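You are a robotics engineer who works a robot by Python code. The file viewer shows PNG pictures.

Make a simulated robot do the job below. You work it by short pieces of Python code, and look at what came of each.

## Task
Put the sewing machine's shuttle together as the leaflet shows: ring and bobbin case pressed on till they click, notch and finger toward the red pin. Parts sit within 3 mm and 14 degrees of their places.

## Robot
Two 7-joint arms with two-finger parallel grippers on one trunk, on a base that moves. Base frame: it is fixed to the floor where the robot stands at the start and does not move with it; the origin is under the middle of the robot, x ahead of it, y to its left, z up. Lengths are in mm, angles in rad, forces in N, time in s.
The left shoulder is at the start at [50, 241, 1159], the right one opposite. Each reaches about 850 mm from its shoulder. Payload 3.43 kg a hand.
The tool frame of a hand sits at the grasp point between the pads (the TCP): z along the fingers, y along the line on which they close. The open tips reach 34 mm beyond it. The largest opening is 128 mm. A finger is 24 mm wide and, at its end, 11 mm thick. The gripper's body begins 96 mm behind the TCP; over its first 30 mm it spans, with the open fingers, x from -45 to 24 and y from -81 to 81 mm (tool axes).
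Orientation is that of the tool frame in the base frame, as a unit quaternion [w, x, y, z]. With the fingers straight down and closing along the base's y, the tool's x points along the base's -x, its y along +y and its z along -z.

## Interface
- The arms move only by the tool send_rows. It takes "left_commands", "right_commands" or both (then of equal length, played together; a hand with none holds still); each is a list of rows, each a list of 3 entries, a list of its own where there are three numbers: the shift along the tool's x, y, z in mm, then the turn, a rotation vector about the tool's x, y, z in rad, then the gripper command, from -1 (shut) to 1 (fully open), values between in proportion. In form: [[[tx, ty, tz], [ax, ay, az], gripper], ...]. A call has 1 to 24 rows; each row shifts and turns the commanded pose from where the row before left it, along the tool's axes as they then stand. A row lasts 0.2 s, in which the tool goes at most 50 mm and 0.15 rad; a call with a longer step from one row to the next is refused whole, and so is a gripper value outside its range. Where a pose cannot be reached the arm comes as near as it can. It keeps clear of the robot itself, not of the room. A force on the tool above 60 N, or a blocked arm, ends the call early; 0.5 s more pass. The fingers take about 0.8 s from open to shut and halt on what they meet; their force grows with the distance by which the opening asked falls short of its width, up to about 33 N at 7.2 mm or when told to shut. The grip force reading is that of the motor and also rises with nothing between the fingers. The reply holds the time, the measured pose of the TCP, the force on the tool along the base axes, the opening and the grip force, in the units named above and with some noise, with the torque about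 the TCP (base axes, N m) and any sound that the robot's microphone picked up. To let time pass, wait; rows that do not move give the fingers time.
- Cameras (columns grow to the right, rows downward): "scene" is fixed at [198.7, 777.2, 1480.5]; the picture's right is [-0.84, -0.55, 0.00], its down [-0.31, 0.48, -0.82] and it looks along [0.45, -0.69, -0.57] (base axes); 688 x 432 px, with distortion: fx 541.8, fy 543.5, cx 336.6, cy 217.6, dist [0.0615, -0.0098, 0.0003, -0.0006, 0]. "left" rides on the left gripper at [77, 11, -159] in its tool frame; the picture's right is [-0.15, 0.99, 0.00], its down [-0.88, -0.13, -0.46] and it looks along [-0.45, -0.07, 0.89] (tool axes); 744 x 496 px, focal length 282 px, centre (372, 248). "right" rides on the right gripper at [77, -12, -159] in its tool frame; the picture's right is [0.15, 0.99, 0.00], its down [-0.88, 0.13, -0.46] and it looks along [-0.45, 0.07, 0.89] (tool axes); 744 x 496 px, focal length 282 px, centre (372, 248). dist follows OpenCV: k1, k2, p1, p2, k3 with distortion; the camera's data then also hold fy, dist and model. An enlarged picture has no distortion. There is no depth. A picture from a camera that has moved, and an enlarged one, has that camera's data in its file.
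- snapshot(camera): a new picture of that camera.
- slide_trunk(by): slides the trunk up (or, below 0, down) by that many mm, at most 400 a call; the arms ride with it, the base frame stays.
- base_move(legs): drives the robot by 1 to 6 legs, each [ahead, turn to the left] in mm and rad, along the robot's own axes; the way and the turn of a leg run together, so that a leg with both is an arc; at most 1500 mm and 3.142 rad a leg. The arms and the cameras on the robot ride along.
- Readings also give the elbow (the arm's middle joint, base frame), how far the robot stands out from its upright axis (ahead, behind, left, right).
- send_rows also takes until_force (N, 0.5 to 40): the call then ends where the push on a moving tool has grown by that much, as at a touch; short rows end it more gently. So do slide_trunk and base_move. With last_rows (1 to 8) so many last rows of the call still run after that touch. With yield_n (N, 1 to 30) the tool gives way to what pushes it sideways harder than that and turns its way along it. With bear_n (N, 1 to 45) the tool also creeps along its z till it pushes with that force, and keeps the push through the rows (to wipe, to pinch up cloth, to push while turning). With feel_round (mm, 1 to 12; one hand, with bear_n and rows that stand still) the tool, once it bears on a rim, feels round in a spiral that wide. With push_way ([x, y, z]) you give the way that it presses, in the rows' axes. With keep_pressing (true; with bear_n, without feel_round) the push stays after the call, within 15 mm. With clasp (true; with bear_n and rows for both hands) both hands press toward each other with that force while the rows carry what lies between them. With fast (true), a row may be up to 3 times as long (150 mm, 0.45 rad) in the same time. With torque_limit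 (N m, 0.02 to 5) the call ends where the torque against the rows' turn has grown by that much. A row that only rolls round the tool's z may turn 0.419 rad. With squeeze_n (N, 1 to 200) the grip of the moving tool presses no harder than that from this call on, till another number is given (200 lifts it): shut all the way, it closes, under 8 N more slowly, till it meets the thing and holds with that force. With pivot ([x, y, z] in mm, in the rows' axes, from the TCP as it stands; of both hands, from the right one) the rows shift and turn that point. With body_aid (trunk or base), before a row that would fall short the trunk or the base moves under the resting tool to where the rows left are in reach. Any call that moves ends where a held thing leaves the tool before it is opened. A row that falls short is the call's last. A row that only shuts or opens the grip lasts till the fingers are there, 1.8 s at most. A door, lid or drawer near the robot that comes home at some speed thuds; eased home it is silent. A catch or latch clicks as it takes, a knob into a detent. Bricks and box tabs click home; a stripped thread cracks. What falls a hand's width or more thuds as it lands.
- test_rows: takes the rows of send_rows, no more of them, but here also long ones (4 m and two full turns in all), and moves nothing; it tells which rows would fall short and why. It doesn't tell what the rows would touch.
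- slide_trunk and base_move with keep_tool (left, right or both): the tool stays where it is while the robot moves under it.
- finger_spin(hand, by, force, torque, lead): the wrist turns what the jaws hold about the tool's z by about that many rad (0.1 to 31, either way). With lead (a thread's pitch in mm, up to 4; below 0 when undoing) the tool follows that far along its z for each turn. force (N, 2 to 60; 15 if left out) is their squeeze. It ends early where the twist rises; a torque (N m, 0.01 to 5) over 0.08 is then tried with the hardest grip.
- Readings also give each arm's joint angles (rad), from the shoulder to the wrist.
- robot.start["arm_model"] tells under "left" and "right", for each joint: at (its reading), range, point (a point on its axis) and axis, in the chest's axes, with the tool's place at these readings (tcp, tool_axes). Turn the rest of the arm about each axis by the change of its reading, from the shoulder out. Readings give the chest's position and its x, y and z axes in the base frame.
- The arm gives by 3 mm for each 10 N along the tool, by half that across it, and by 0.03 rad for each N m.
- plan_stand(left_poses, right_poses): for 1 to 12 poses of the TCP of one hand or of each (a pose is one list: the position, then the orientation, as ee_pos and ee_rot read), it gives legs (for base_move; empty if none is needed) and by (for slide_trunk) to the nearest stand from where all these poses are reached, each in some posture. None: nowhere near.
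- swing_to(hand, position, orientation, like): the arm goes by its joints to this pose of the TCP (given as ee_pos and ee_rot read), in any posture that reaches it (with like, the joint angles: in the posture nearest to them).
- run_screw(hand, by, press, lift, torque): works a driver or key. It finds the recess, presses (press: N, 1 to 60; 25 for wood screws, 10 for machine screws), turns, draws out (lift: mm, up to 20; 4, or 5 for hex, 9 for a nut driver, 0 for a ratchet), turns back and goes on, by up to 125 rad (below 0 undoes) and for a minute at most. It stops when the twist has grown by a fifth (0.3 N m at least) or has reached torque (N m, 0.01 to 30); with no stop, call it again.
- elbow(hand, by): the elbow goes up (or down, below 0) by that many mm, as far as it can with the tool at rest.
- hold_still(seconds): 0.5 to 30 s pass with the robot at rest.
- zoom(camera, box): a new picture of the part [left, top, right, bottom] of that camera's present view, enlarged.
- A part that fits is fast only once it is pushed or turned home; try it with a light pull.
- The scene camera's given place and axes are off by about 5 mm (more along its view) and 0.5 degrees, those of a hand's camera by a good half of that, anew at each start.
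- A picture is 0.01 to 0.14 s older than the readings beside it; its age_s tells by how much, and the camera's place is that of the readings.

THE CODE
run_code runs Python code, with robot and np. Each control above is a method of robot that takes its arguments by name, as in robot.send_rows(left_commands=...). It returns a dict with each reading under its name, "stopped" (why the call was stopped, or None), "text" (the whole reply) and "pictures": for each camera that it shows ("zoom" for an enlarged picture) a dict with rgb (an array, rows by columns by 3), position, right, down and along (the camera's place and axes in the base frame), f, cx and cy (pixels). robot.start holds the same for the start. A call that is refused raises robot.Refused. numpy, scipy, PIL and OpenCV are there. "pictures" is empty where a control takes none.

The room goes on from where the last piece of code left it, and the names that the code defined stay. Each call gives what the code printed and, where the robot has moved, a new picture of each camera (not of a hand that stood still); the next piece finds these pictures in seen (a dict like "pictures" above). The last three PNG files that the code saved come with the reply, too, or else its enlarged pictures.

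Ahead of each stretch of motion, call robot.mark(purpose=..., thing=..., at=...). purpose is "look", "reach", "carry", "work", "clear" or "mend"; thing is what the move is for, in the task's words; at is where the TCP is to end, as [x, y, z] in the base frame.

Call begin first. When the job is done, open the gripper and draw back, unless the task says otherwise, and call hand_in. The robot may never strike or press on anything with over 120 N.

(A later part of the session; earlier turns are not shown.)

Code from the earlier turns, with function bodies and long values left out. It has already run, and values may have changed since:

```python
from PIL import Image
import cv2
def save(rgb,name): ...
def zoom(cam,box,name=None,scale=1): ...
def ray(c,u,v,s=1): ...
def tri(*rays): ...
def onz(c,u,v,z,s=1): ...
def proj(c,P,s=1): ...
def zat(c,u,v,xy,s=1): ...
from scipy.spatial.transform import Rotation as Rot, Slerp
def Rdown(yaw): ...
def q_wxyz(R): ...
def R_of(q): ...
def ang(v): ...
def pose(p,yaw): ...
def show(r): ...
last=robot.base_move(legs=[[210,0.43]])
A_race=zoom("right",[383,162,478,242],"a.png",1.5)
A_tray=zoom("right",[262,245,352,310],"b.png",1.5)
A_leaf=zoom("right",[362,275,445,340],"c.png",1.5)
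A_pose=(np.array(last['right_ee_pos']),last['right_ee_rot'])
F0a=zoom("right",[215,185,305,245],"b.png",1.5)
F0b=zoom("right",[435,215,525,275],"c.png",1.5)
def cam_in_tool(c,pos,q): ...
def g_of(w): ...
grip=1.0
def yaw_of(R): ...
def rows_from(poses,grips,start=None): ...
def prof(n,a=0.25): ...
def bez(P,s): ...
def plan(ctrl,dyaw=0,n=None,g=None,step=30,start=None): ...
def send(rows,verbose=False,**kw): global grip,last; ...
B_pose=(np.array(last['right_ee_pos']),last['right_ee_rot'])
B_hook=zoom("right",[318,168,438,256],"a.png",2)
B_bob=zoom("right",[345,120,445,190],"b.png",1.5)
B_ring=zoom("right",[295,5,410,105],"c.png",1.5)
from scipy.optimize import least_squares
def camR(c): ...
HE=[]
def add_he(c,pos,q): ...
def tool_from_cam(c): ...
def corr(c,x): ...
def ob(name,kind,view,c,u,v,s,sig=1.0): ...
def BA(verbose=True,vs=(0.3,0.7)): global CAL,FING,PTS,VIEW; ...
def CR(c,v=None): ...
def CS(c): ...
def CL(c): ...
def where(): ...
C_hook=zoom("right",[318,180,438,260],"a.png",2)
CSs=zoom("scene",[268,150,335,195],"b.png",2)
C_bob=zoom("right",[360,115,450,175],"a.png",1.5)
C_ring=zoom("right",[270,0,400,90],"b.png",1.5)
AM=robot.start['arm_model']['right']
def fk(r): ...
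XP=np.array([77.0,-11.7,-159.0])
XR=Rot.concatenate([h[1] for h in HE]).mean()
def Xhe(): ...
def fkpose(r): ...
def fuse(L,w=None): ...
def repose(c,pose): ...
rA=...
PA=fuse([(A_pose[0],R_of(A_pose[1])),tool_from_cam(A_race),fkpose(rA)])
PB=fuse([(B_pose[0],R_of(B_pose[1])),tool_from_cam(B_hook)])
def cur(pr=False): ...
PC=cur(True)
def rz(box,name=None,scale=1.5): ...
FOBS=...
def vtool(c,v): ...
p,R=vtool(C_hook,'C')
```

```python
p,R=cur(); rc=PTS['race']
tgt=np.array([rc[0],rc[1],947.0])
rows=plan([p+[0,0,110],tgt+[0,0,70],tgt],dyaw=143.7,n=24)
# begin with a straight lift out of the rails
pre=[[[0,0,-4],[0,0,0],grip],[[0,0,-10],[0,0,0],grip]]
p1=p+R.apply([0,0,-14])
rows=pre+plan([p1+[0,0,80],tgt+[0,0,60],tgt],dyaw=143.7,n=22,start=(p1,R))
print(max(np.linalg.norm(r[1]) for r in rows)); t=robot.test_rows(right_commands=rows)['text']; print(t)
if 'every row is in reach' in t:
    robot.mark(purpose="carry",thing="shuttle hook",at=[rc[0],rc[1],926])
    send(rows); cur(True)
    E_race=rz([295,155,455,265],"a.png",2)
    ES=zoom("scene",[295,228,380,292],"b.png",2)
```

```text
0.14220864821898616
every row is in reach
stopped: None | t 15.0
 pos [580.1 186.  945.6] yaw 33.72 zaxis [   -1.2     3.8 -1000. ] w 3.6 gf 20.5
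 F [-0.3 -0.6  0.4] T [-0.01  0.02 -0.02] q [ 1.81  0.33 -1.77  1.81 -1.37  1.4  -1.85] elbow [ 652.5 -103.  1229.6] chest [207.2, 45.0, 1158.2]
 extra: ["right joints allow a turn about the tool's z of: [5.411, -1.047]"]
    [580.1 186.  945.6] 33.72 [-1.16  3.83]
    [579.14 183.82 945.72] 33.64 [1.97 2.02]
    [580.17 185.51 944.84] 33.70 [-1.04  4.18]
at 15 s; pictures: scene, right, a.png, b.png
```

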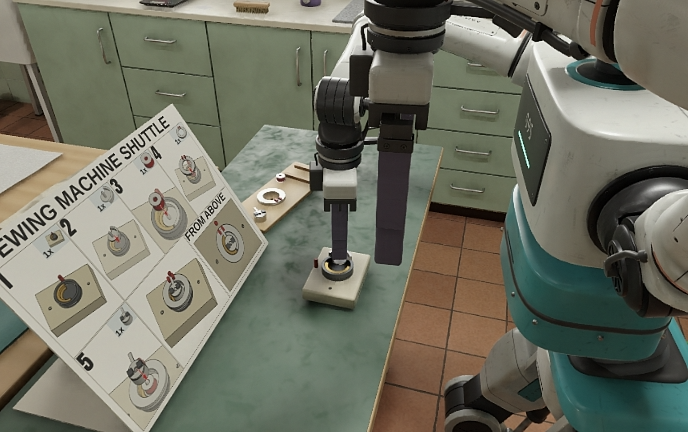

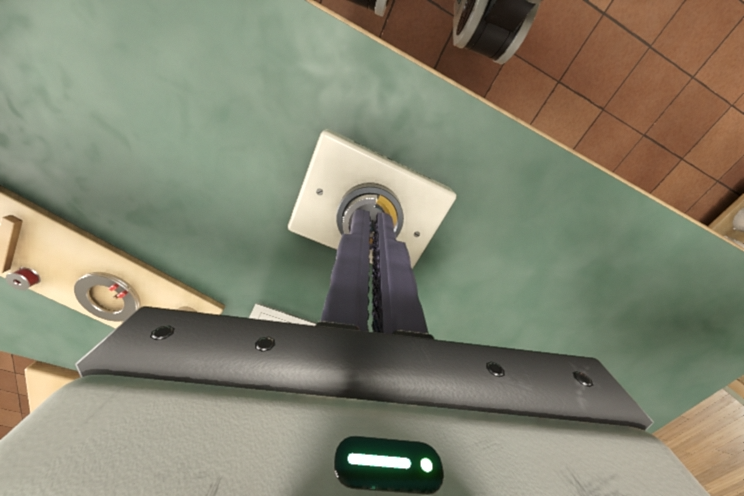

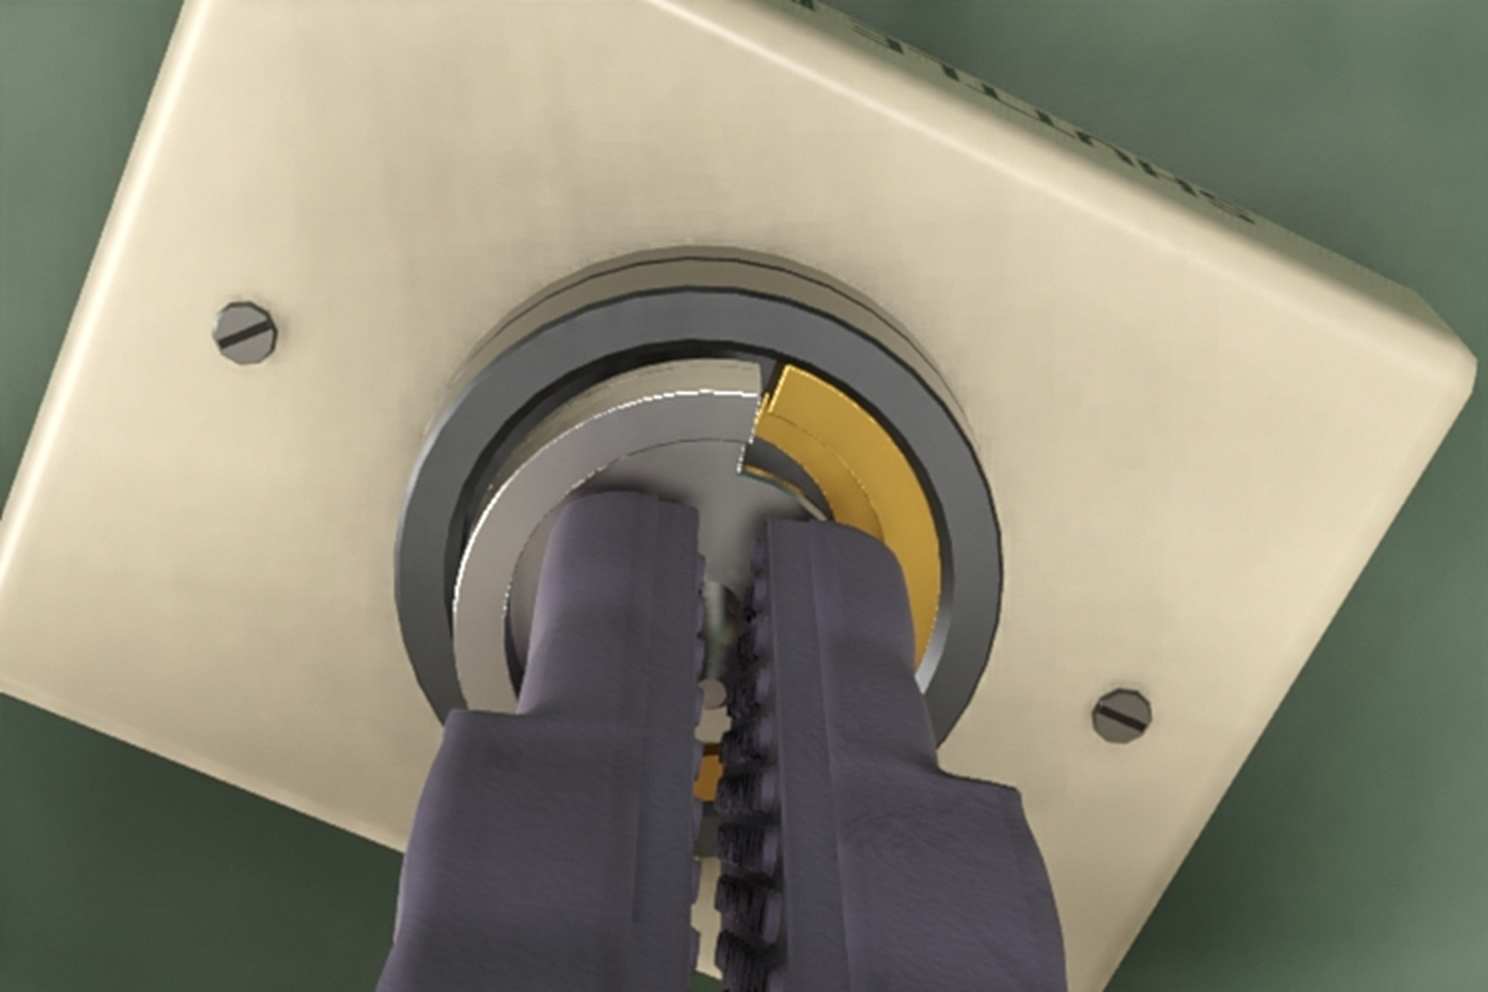

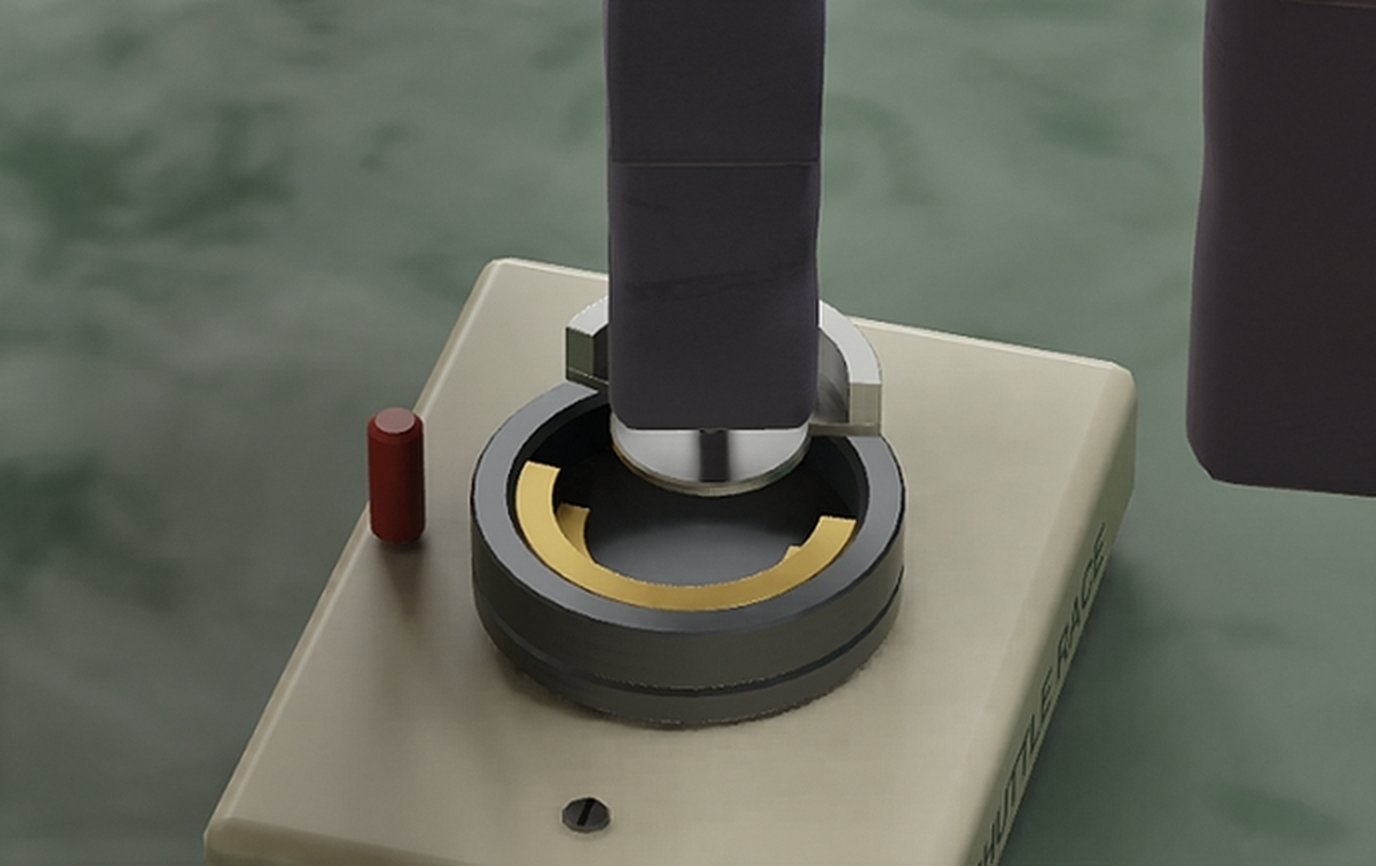

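```python
ob("screwR",'R','E',E_race,244.5,334,2);ob("screwL",'R','E',E_race,1122,717,2)
ob("rim1E",'R','E',E_race,760,396,2);ob("rim1E",'S','S',ES,881,384,2)
ob("drv",'R','E',E_race,786,364,2);ob("drv",'S','S',ES,855,519,2);ob("drv",'R','A',A_race,594,304,1.5)
BA(vs=(0.7,1.2))
def circ(c,uvs,z,s,r=None):
    P=np.array([onz(c,u,v,z,s)[:2] for u,v in uvs])
    f=(lambda x: np.linalg.norm(P-x[:2],axis=1)-(x[2] if r is None else r))
    A=np.c_[2*P,np.ones(len(P))];x=np.linalg.lstsq(A,(P**2).sum(1),rcond=None)[0]
    sol=least_squares(f,[x[0],x[1],np.sqrt(x[2]+x[0]**2+x[1]**2)]); return sol.x,round(float(np.std(sol.fun)),3)
cE=CR(E_race,'E'); zr=PTS['race'][2]; zh=PTS['rim1E'][2]
print("race outer",circ(cE,[(394,570),(700,286),(1003,575),(443,722),(940,743),(480,378),(900,367)],zr-0.4,2))
print("mid screws",(PTS['screwL']+PTS['screwR'])/2)
print("stud top",onz(cE,712,694,zh+11.3,2))
print("stud scene",tri(ray(cE,712,694,2),(ray(CS(ES),712,473,2)[0]+[0,0,17.5],ray(CS(ES),712,473,2)[1])))
print("rim2",onz(CS(ES),567,325,zh,2))
p,R=vtool(E_race,'E'); print(p,yaw_of(R),R.as_matrix()[:2,2]*1000)
def draw(c,circles,name,s=2,pts=[]):
    im=np.array(Image.fromarray(c['rgb'].astype(np.uint8)).resize((int(c['rgb'].shape[1]*s),int(c['rgb'].shape[0]*s)),Image.LANCZOS))
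    for C,r in circles:
        a=np.linspace(0,2*np.pi,72,endpoint=False); P=np.array(C)+np.c_[r*np.cos(a),r*np.sin(a),0*a]
        for u,v in proj(c,P,s): cv2.circle(im,(int(round(u)),int(round(v))),1,(0,255,0),-1)
    for P in pts:
        u,v=proj(c,P,s)[0]; cv2.circle(im,(int(round(u)),int(round(v))),3,(255,0,255),-1)
    save(im,name)
draw(cE,[(PTS['race'],27),(PTS['race'],22.5)],"a.png");draw(CS(ES),[(PTS['race'],27),(PTS['race'],22.5)],"b.png")
```

```text
cost 16.41919055677715 n 94
  res trayc S [-1.54  1.13]
  fres R A 1 1 [-1.66 -0.88]
{'S': array([-1.72,  3.62, -0.87, -2.38,  0.95, -3.37]), 'R': array([ 1.11, -2.93,  2.59,  1.72, -2.08, -2.79]), 'L': array([-3.78, -1.12, -0.05,  2.61, -1.1 , -1.3 ])} sdR [0.41 0.44 0.46 1.95 1.87 0.76] fing [-0.24  0.78 -0.1 ]
{'A': array([ 0.08,  0.07,  0.02, -0.03,  0.3 , -0.55]), 'B': array([-0.4 ,  0.27,  0.1 , -0.02, -0.41,  0.27]), 'C': array([ 0.05, -0.18,  0.06,  0.1 , -0.01, -0.08]), 'E': array([-0.17,  0.41, -0.02, -0.28, -0.28,  0.03]), 'L0': array([-0.06, -0.19, -0.01,  0.33, -0.06,  0.19]), 'LA': array([-0.24,  0.11,  0.01, -0.09, -0.04, -0.31]), 'S': array([0., 0., 0., 0., 0., 0.])}
bob [868.43 -19.99 869.97] [0.49 0.46 0.7 ]
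case [808.92 121.94 872.31] [0.57 0.49 0.77]
drv [563.5  178.8  889.48] [0.47 0.51 0.92]
n1 [816.58  61.12 870.07] [0.49 0.44 0.68]
n2 [813.85  51.57 870.03] [0.48 0.44 0.68]
peg [833.7   54.99 863.89] [0.49 0.44 0.69]
pin [619.79 197.81 892.94] [0.5  0.53 0.88]
race [583.38 186.34 889.77] [0.5  0.52 0.9 ]
railA [805.97 -40.26 866.3 ] [0.52 0.51 0.81]
rim1 [844.07 -50.27 867.17] [0.49 0.46 0.7 ]
rim1E [562.87 174.73 908.5 ] [0.48 0.51 0.94]
rim2 [820.01 -82.62 867.17] [0.5  0.5  0.71]
screwL [570.06 229.52 876.07] [0.49 0.57 0.89]
screwR [596.81 143.59 876.61] [0.48 0.47 0.91]
stud [836.16 -69.37 878.49] [0.49 0.47 0.69]
trayc [ 794.85 -111.53  858.42] [0.61 0.71 0.92]
race outer (array([583.69, 186.82,  26.82]), 0.196)
mid screws [583.43 186.55 876.34]
stud top [580.48 185.64 919.8 ]
stud scene (array([581.07, 187.11, 913.06]), [1.59, 1.59])
rim2 [601.45 186.33 908.5 ]
[580.3  185.28 945.53] 33.677764120120614 [0.15 3.48]
at 15 s; pictures: a.png, b.png
```

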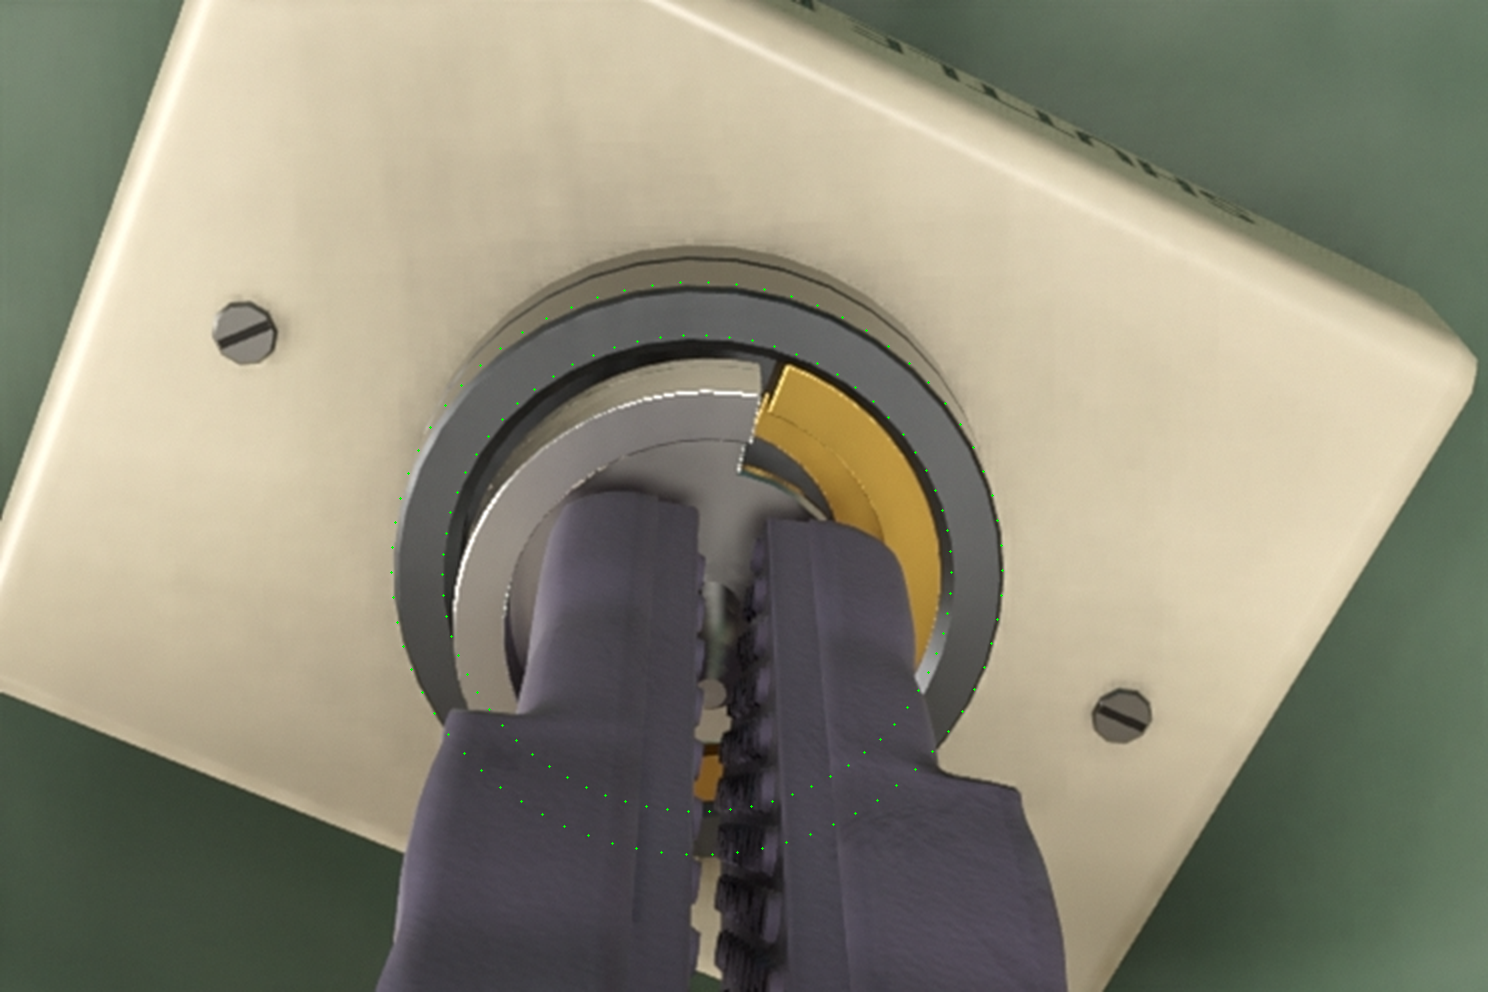

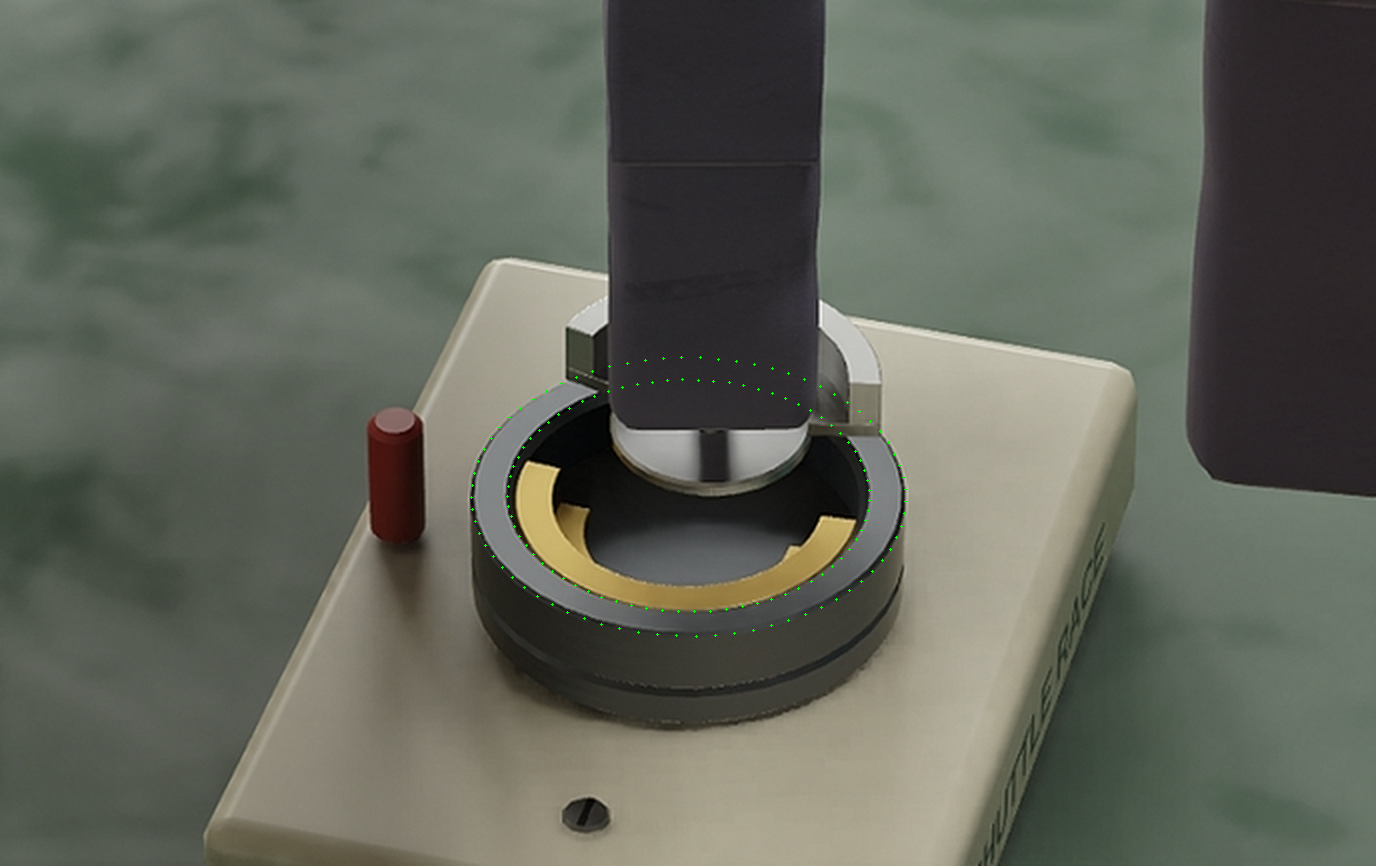

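```python
RC=np.array([583.45,186.55,889.8])
def wrows(ds,g=None,dyaw=0):
    """rows from world shifts; orientation kept except for dyaw (deg, spread over the rows)"""
    p,R=cur(); poses=[]; q=p.copy()
    for i,d in enumerate(ds):
        q=q+np.array(d,float); poses.append((q,Rot.from_euler('z',dyaw*(i+1)/len(ds),degrees=True)*R))
    gs=g if isinstance(g,list) else [grip if g is None else g]*len(ds)
    return rows_from(poses,gs,(p,R))
def pnp(c,obs,s):
    def res(x):
        cc=corr(c,CAL['R']+x); return np.r_[np.concatenate([(proj(cc,PTS[n],s)[0]-uv)/s/0.7 for n,uv in obs.items()]),x/[1,1,1,1.2,1.2,1.2]]
    sol=least_squares(res,np.zeros(6)); p,R=tool_from_cam(corr(c,sol.x)); print("pnp",sol.x,"cost %.2f"%sol.cost,"tool",p,"%.2f"%yaw_of(R),R.as_matrix()[:2,2]*1000)
    return corr(c,CAL['R']+sol.x),p,R
def screw_px(c,n):
    u,v=proj(CR(c),PTS[n])[0]; g=cv2.cvtColor(c['rgb'].astype(np.uint8),cv2.COLOR_RGB2GRAY).astype(float)
    k=int(c['f']/230*6.5); u0,v0=max(0,int(u)-k),max(0,int(v)-k); w=g[v0:v0+2*k,u0:u0+2*k]
    m=(w<np.median(w)*0.84).astype(np.uint8); cs,_=cv2.findContours(m,cv2.RETR_EXTERNAL,cv2.CHAIN_APPROX_NONE)
    h=cv2.convexHull(max(cs,key=cv2.contourArea)); M=cv2.moments(h); return np.array([u0+M['m10']/M['m00'],v0+M['m01']/M['m00']])
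def race_pnp(c,names=("screwL","screwR")):
    o={n:screw_px(c,n) for n in names}; print({n:(v+0.5)*2-0.5 for n,v in o.items()}); return pnp(c,o,1)
_,pE,RE=race_pnp(E_race); HK=RE.inv().apply(np.array([580.5,185.65,899.7])-vtool(E_race,'E')[0]); print("hook bottom in tool",HK)
robot.mark(purpose="carry",thing="shuttle hook",at=[RC[0],RC[1],926])
send(wrows([[1.8,0.55,-3],[1.15,0.35,-3],[0,0,-1.5]]))
F_race=rz([295,155,455,265],"a.png",2); cF,p,R=race_pnp(F_race); print("hook bottom",p+R.apply(HK)-RC)
FS=zoom("scene",[295,228,380,292],"b.png",2)
```

```text
{'screwL': array([1121.07,  715.29]), 'screwR': array([248.34, 332.05])}
pnp [-0.4   0.71 -0.85 -0.15 -0.01 -0.53] cost 1.19 tool [580.33 185.04 946.4 ] 33.71 [0.06 3.38]
hook bottom in tool [-0.28  0.07 45.83]
stopped: None | t 16.0
 pos [585.9 185.3 937.3] yaw 33.61 zaxis [   -1.2     3.8 -1000. ] w 3.6 gf 20.7
 F [ 0.5 -0.3 -0.1] T [0.02 0.01 0.01] q [ 1.8   0.33 -1.78  1.8  -1.39  1.39 -1.86] elbow [ 653.6 -105.9 1221.9] chest [207.2, 44.9, 1158.2]
 extra: ["right joints allow a turn about the tool's z of: [5.411, -1.047]"]
{'screwL': array([1162.53,  705.6 ]), 'screwR': array([259.67, 308.11])}
pnp [ 0.    0.69 -1.13 -0.1   0.2  -0.74] cost 1.79 tool [585.15 185.99 939.14] 33.62 [0.48 3.62]
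hook bottom [ 1.92 -0.18  3.51]
at 16 s; pictures: scene, right, a.png, b.png
```

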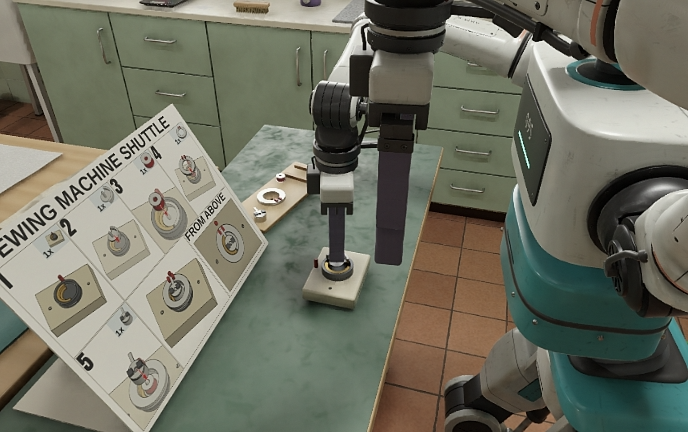

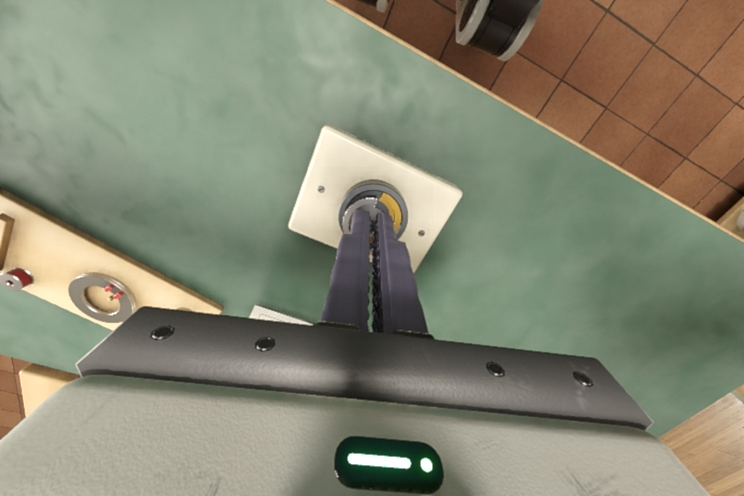

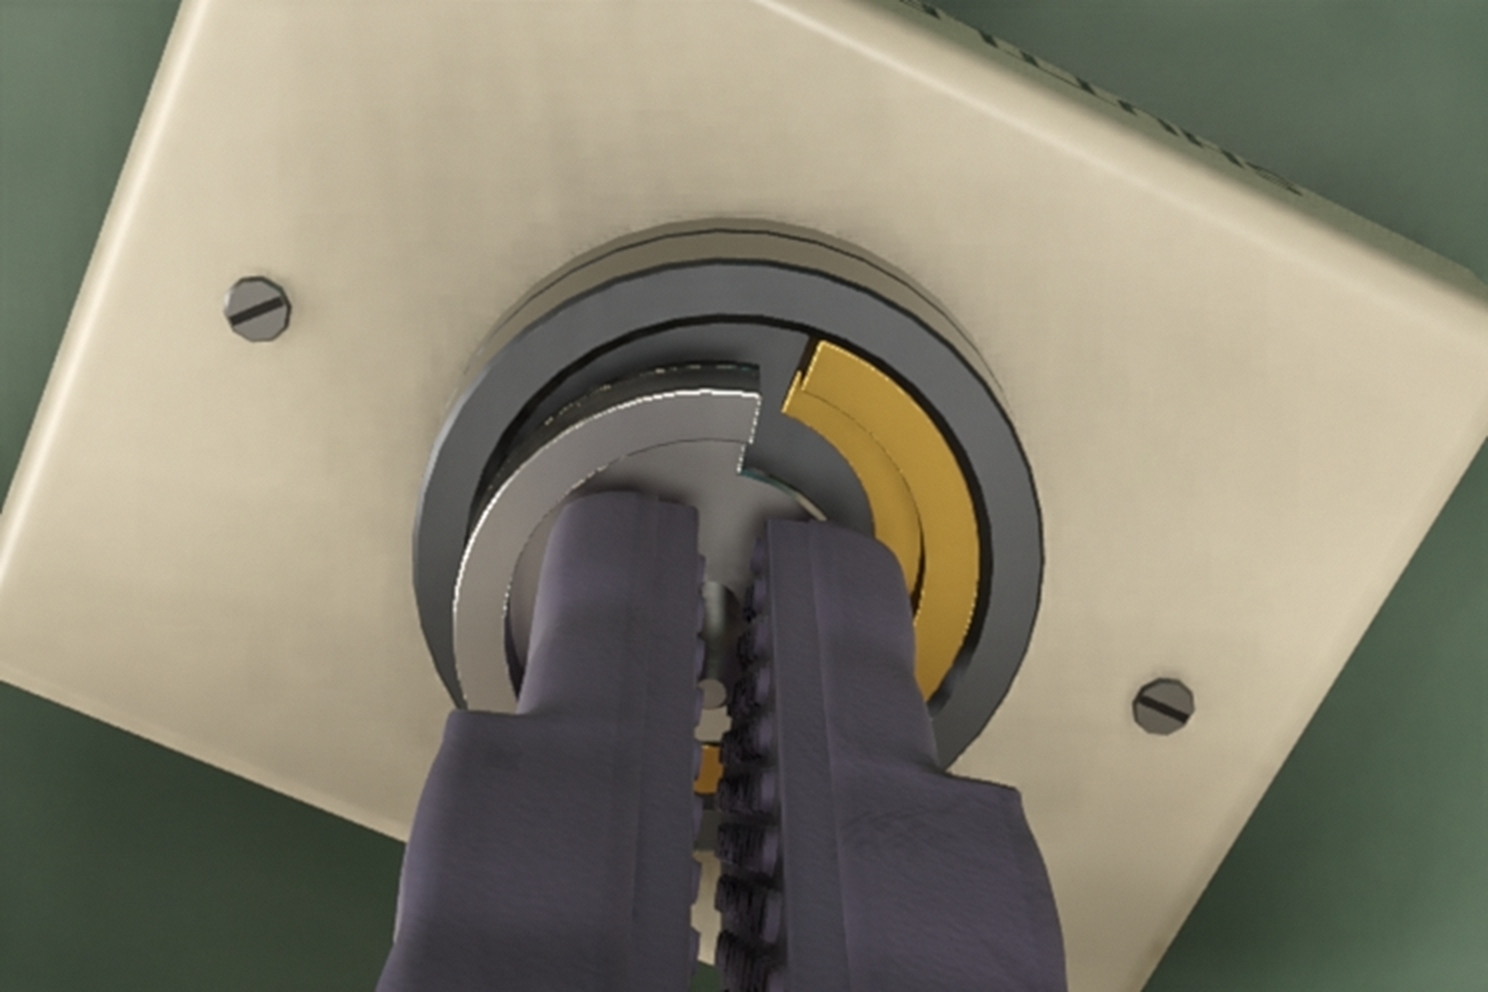

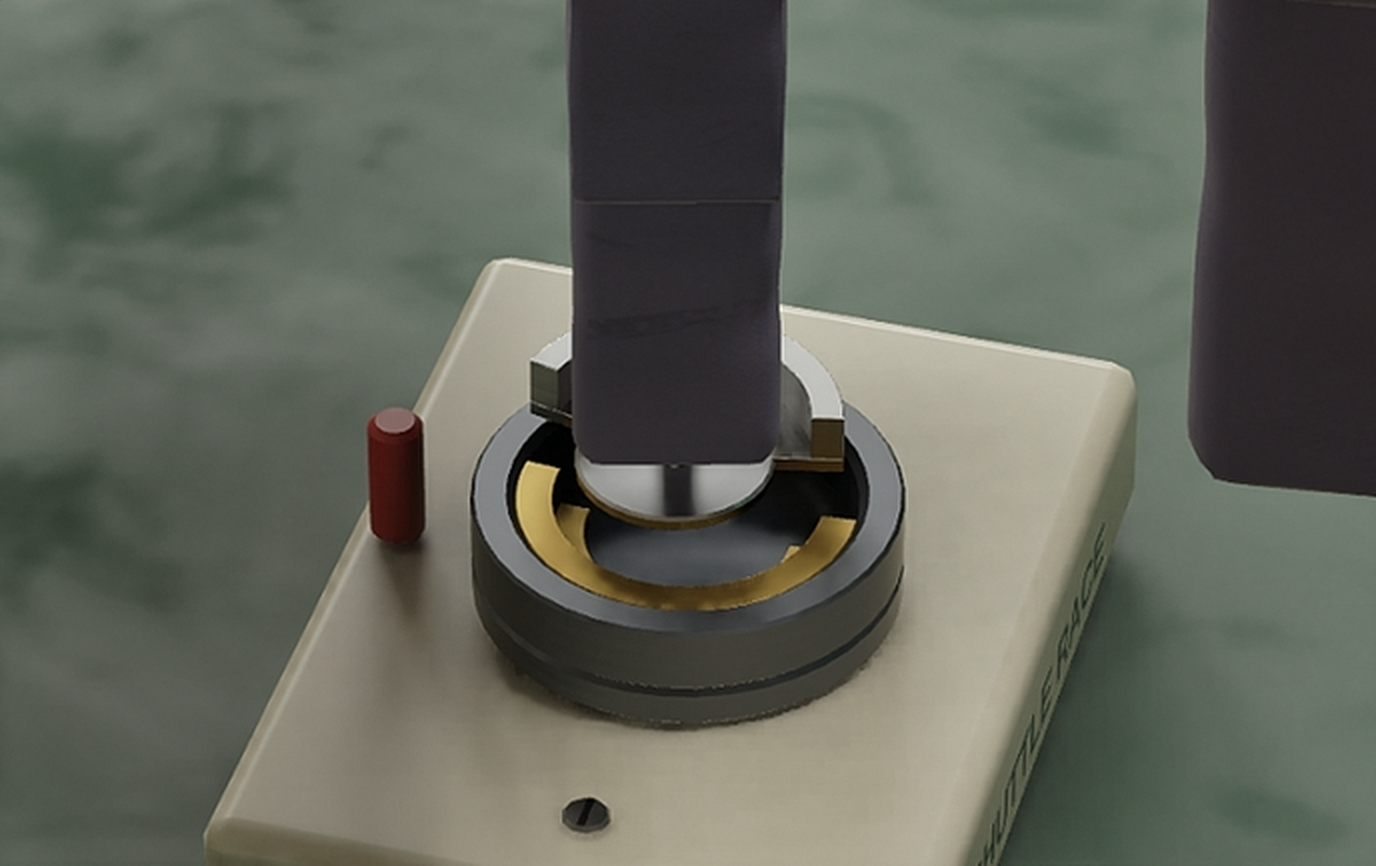

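```python
def screw_px(c,n):
    u,v=proj(CR(c),PTS[n])[0]; im=cv2.GaussianBlur(c['rgb'].astype(np.float32),(0,0),0.7)
    k=int(c['f']/230*6.5); u0,v0=max(0,int(u)-k),max(0,int(v)-k); w=im[v0:v0+2*k,u0:u0+2*k]
    med=np.median(w.reshape(-1,3),0); sat=(w[...,0]-w[...,2])/w[...,0]; sm=(med[0]-med[2])/med[0]
    m=((w.mean(2)<med.mean()*0.82)|(sat<sm*0.6)).astype(np.uint8); m=cv2.morphologyEx(m,cv2.MORPH_CLOSE,np.ones((3,3),np.uint8))
    cs,_=cv2.findContours(m,cv2.RETR_EXTERNAL,cv2.CHAIN_APPROX_NONE)
    h=cv2.convexHull(max(cs,key=cv2.contourArea)); M=cv2.moments(h); return np.array([u0+M['m10']/M['m00'],v0+M['m01']/M['m00']])
race_pnp(E_race); cF,p,R=race_pnp(F_race); e=p+R.apply(HK)-RC; print(e)
send(wrows([[-e[0]*0.6,-e[1]*0.6,-0.6],[-e[0]*0.4,-e[1]*0.4,-0.6],[0,0,-0.6]]))
F_race=rz([295,155,455,265],"a.png",2); cF,p,R=race_pnp(F_race); print("hook bottom",p+R.apply(HK)-RC)
```

```text
{'screwL': array([1121.  ,  715.11]), 'screwR': array([247.57, 332.09])}
pnp [-0.37  0.7  -0.74 -0.17 -0.02 -0.41] cost 0.90 tool [580.34 185.1  946.3 ] 33.71 [0.05 3.43]
{'screwL': array([1162.35,  705.61]), 'screwR': array([258.79, 308.12])}
pnp [ 0.05  0.67 -1.01 -0.11  0.2  -0.67] cost 1.50 tool [585.15 186.05 939.03] 33.61 [0.46 3.64]
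[ 1.91 -0.12  3.39]
stopped: None | t 16.9
 pos [583.8 187.2 936.8] yaw 33.61 zaxis [   -1.2     3.8 -1000. ] w 3.6 gf 21.1
 F [-0.1  0.6 -0.4] T [-0.01 -0.01 -0.01] q [ 1.8   0.32 -1.78  1.8  -1.39  1.39 -1.85] elbow [ 655.1 -103.2 1224.8] chest [207.2, 44.9, 1158.2]
 extra: ["right joints allow a turn about the tool's z of: [5.411, -1.047]"]
{'screwL': array([1151.28,  721.07]), 'screwR': array([245.04, 323.42])}
pnp [-0.52  0.66 -0.71 -0.09  0.   -0.8 ] cost 1.49 tool [583.59 186.18 938.01] 33.62 [0.43 3.13]
hook bottom [ 0.35 -0.01  2.38]
at 17 s; pictures: scene, a.png
```

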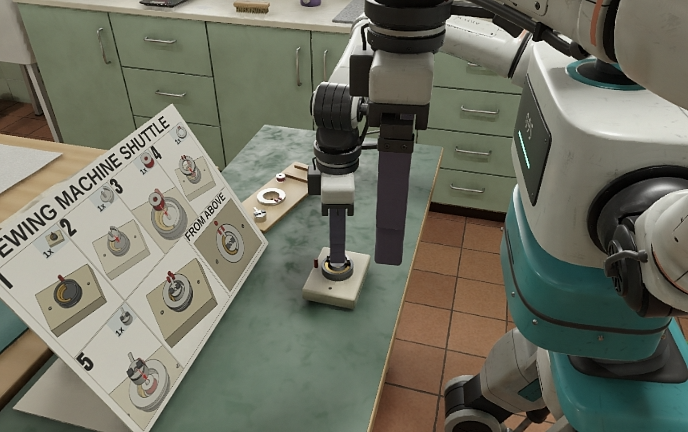

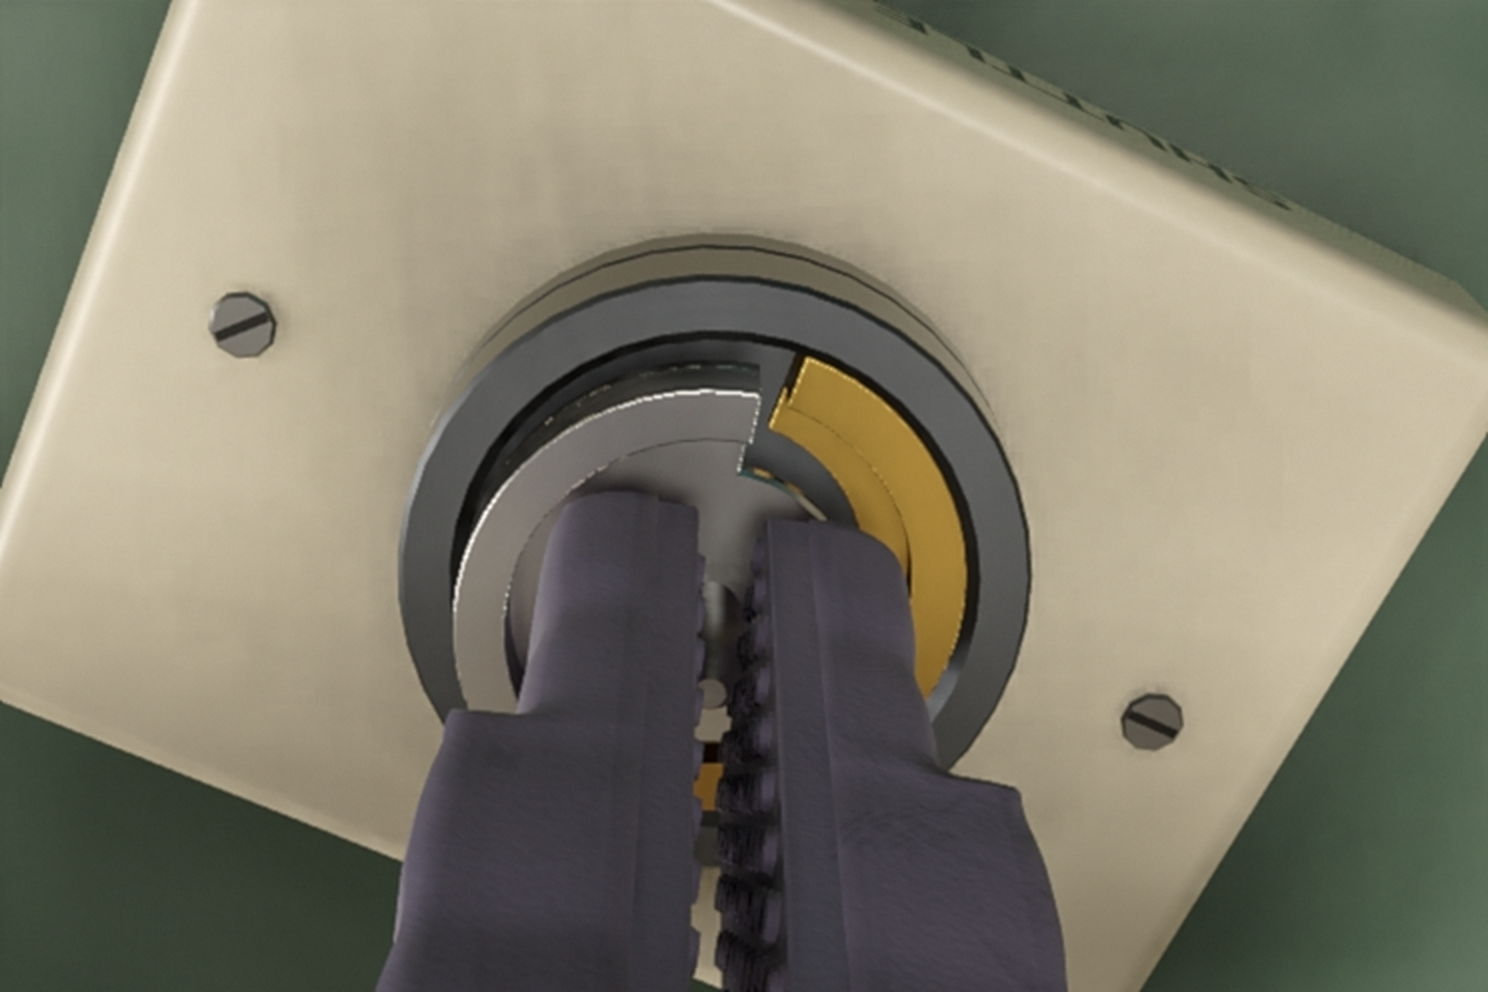

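```python
send(wrows([[-0.3,0,-1.5]]+[[0,0,-2]]*4+[[0,0,-1]]*6),until_force=3)
G_race=rz([295,155,455,265],"a.png",2); cF,p,R=race_pnp(G_race); print("hook bottom",p+R.apply(HK)-RC)
GS=zoom("scene",[295,228,380,292],"b.png",2)
```

```text
stopped: stopped in row 9 (right hand): the force on the tool changed by as much as was asked; the commanded pose now lies on the row's line, as far along as the tool got | t 19.2
 pos [582.4 187.5 926.2] yaw 33.61 zaxis [   -1.2     3.8 -1000. ] w 3.6 gf 20.2
 F [-0.3  0.1  0.5] T [-0.01 -0.03 -0.02] q [ 1.78  0.32 -1.79  1.81 -1.41  1.38 -1.85] elbow [ 656.6  -99.8 1214.6] chest [207.2, 44.9, 1158.2]
 extra: ["right joints allow a turn about the tool's z of: [5.411, -1.047]", "stopped in row 9 (right hand): the force on the tool changed by as much as was asked; the commanded pose now lies on the row's line, as far along as the tool got"]
{'screwL': array([1163.44,  772.46]), 'screwR': array([218.15, 361.52])}
pnp [-0.83  0.6  -0.79 -0.06 -0.11 -0.77] cost 1.61 tool [583.1  186.33 927.37] 33.66 [0.3  4.12]
hook bottom [-0.14  0.19 -8.27]
at 19 s; pictures: scene, right, a.png, b.png
```

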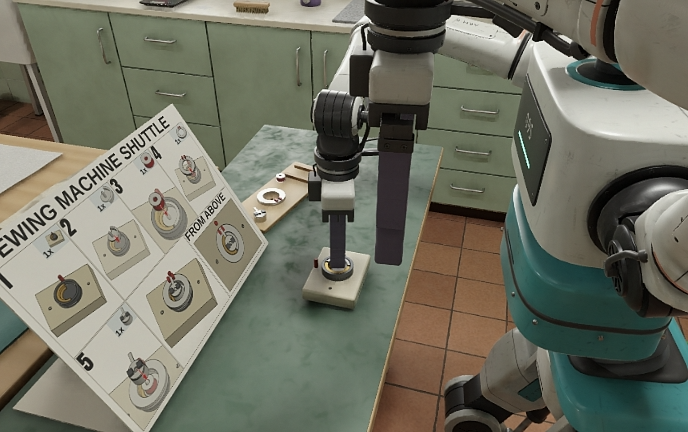

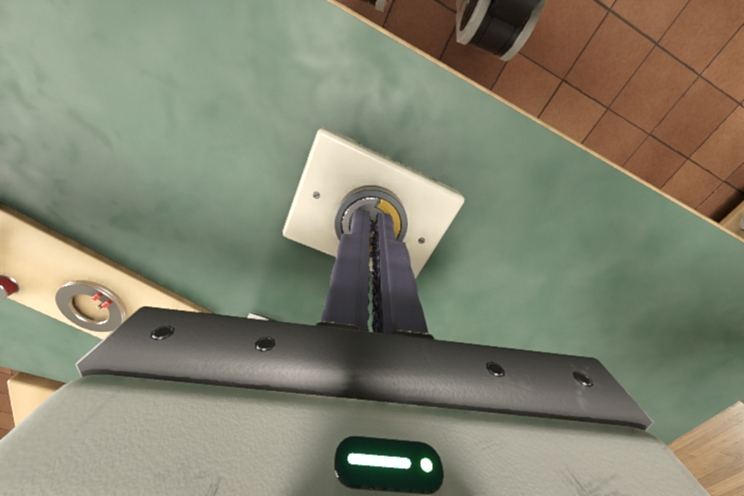

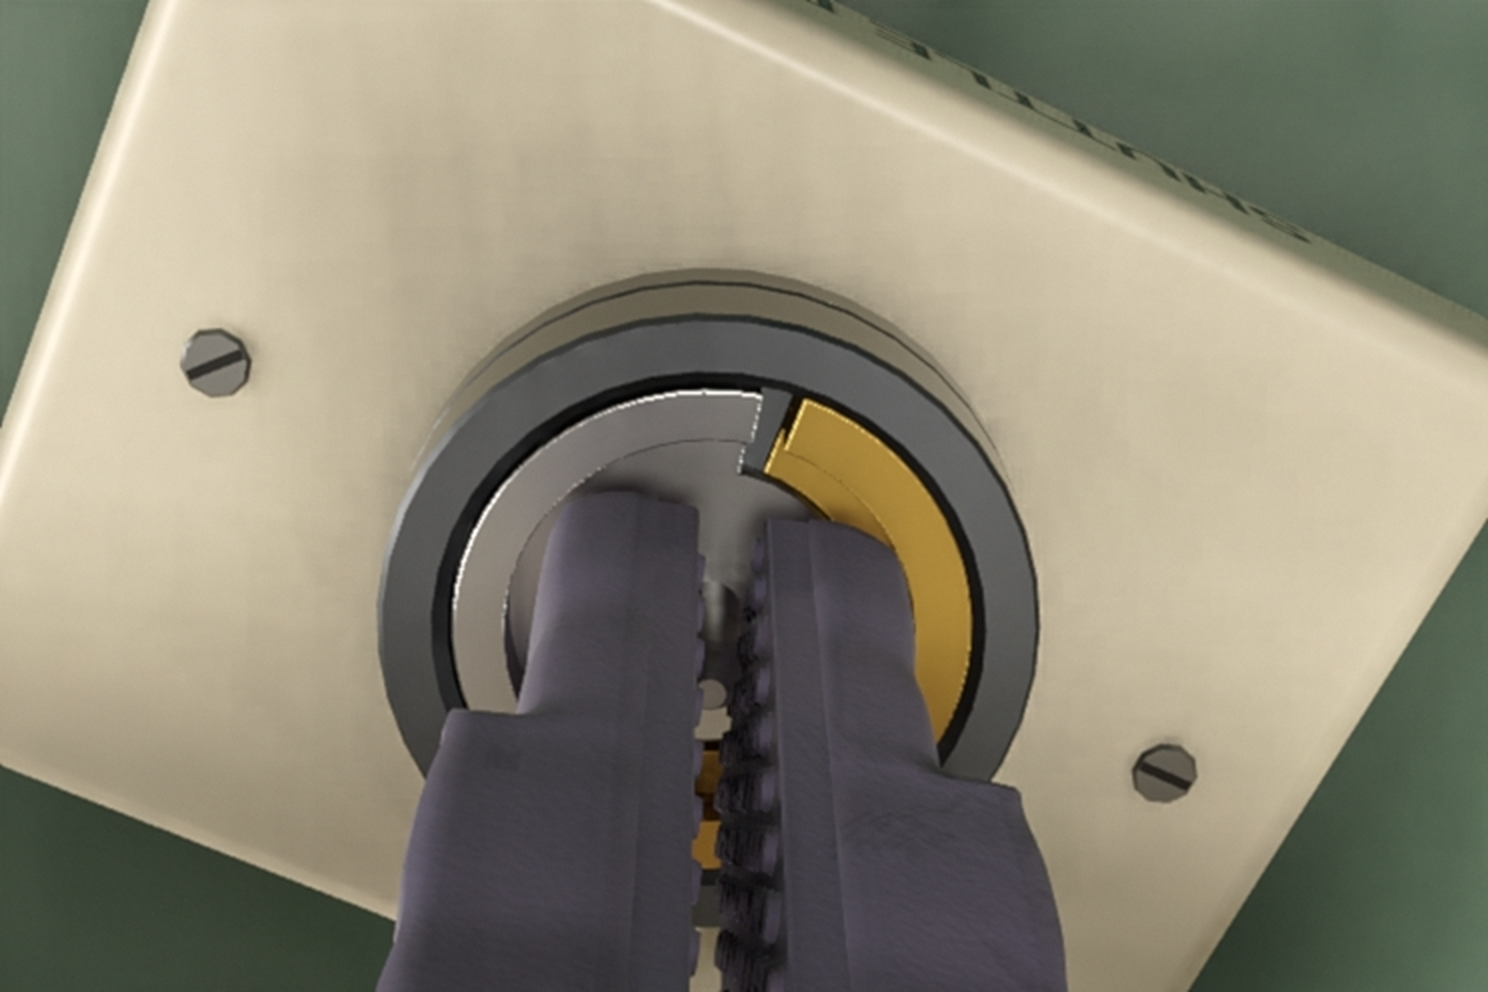

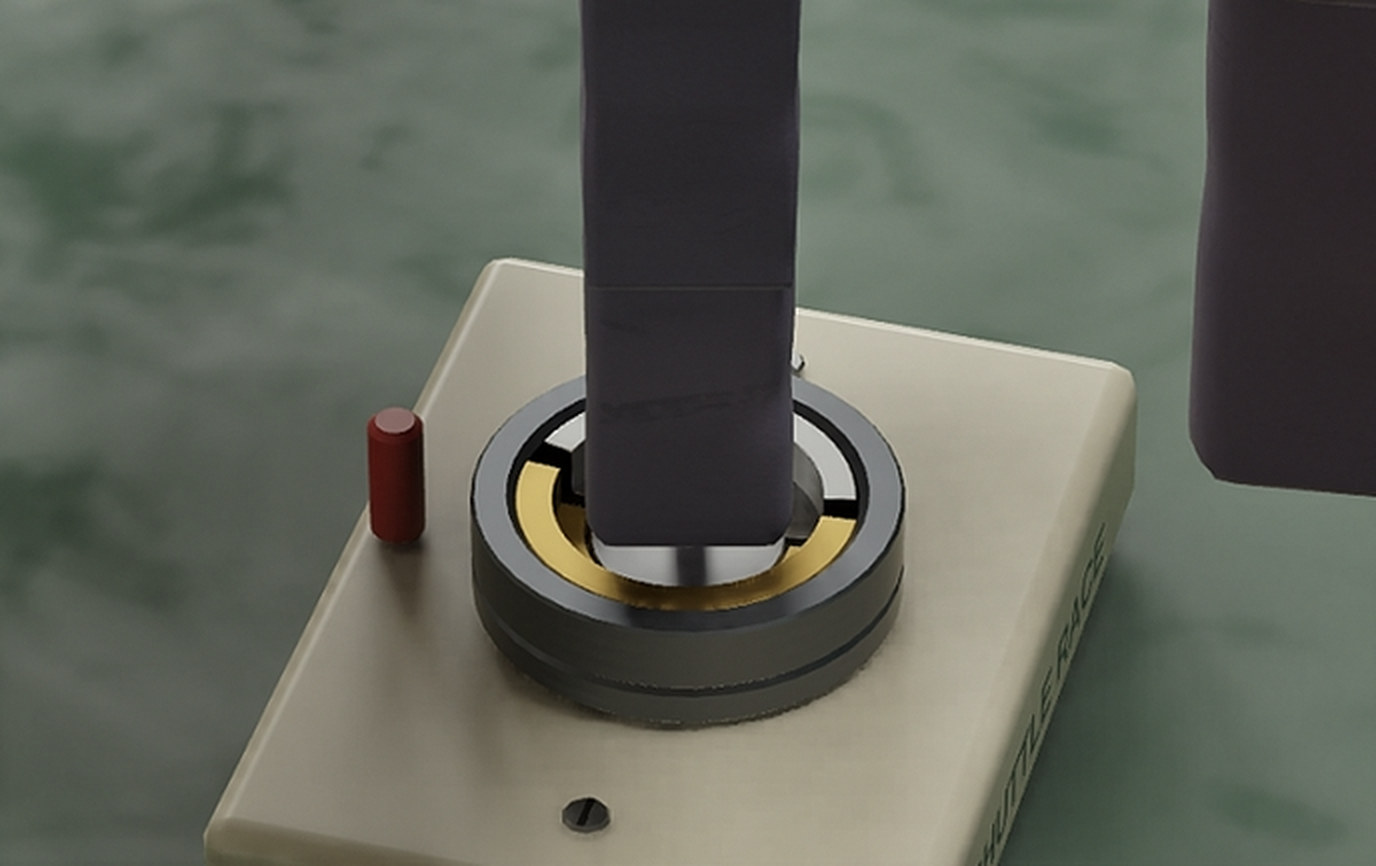

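```python
p,R=cur()
robot.mark(purpose="clear",thing="shuttle hook",at=list(p+[0,0,20]))
send([[[0,0,0],[0,0,0],g_of(36)]])
p,R=cur(); tgt=np.array([PTS['bob'][0],PTS['bob'][1],920.0])
pre=[[[0,0,-6],[0,0,0],grip],[[0,0,-13],[0,0,0],grip]]; p1=p+R.apply([0,0,-19])
rows=pre+plan([p1+[0,0,50],tgt+[0,0,90],tgt],dyaw=-87-yaw_of(R),n=20,start=(p1,R))
print(max(np.linalg.norm(r[1]) for r in rows)); t=robot.test_rows(right_commands=rows)['text']; print(t)
if 'every row is in reach' in t:
    robot.mark(purpose="reach",thing="bobbin",at=[tgt[0],tgt[1],898.5])
    send(rows); cur(True)
    H_bob=rz([305,165,445,260],"a.png",2)
    HS=zoom("scene",[295,228,380,292],"b.png",2)
```

```text
stopped: None | t 20.1
 pos [581.5 185.9 926.3] yaw 33.61 zaxis [   -1.2     3.8 -1000. ] w 35.9 gf 0.1
 F [ 0.2 -1.2 -1. ] T [-0.01  0.02  0.  ] q [ 1.78  0.32 -1.79  1.81 -1.41  1.38 -1.84] elbow [ 652.1 -101.  1217.4] chest [207.2, 44.9, 1158.2]
 extra: ["right joints allow a turn about the tool's z of: [5.411, -1.047]"]
0.1315989253101015
every row is in reach
stopped: None | t 24.9
 pos [870.1 -17.5 921.1] yaw -87.08 zaxis [    0.1    -5.7 -1000. ] w 35.9 gf 0.1
 F [-0.4  0.5 -0.5] T [-0.05  0.03  0.01] q [ 1.78  0.71 -1.96  1.15 -1.32  1.41 -0.8 ] elbow [ 654.6 -219.6 1201.8] chest [207.1, 44.8, 1158.1]
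 extra: ["right joints allow a turn about the tool's z of: [3.84, -2.094]"]
    [870.1 -17.5 921.1] -87.08 [ 0.14 -5.65]
    [870.72 -17.94 922.64] -86.98 [ 1.16 -2.9 ]
    [870.53 -18.28 921.55] -87.02 [ 1.83 -5.83]
at 25 s; pictures: scene, right, a.png, b.png
```

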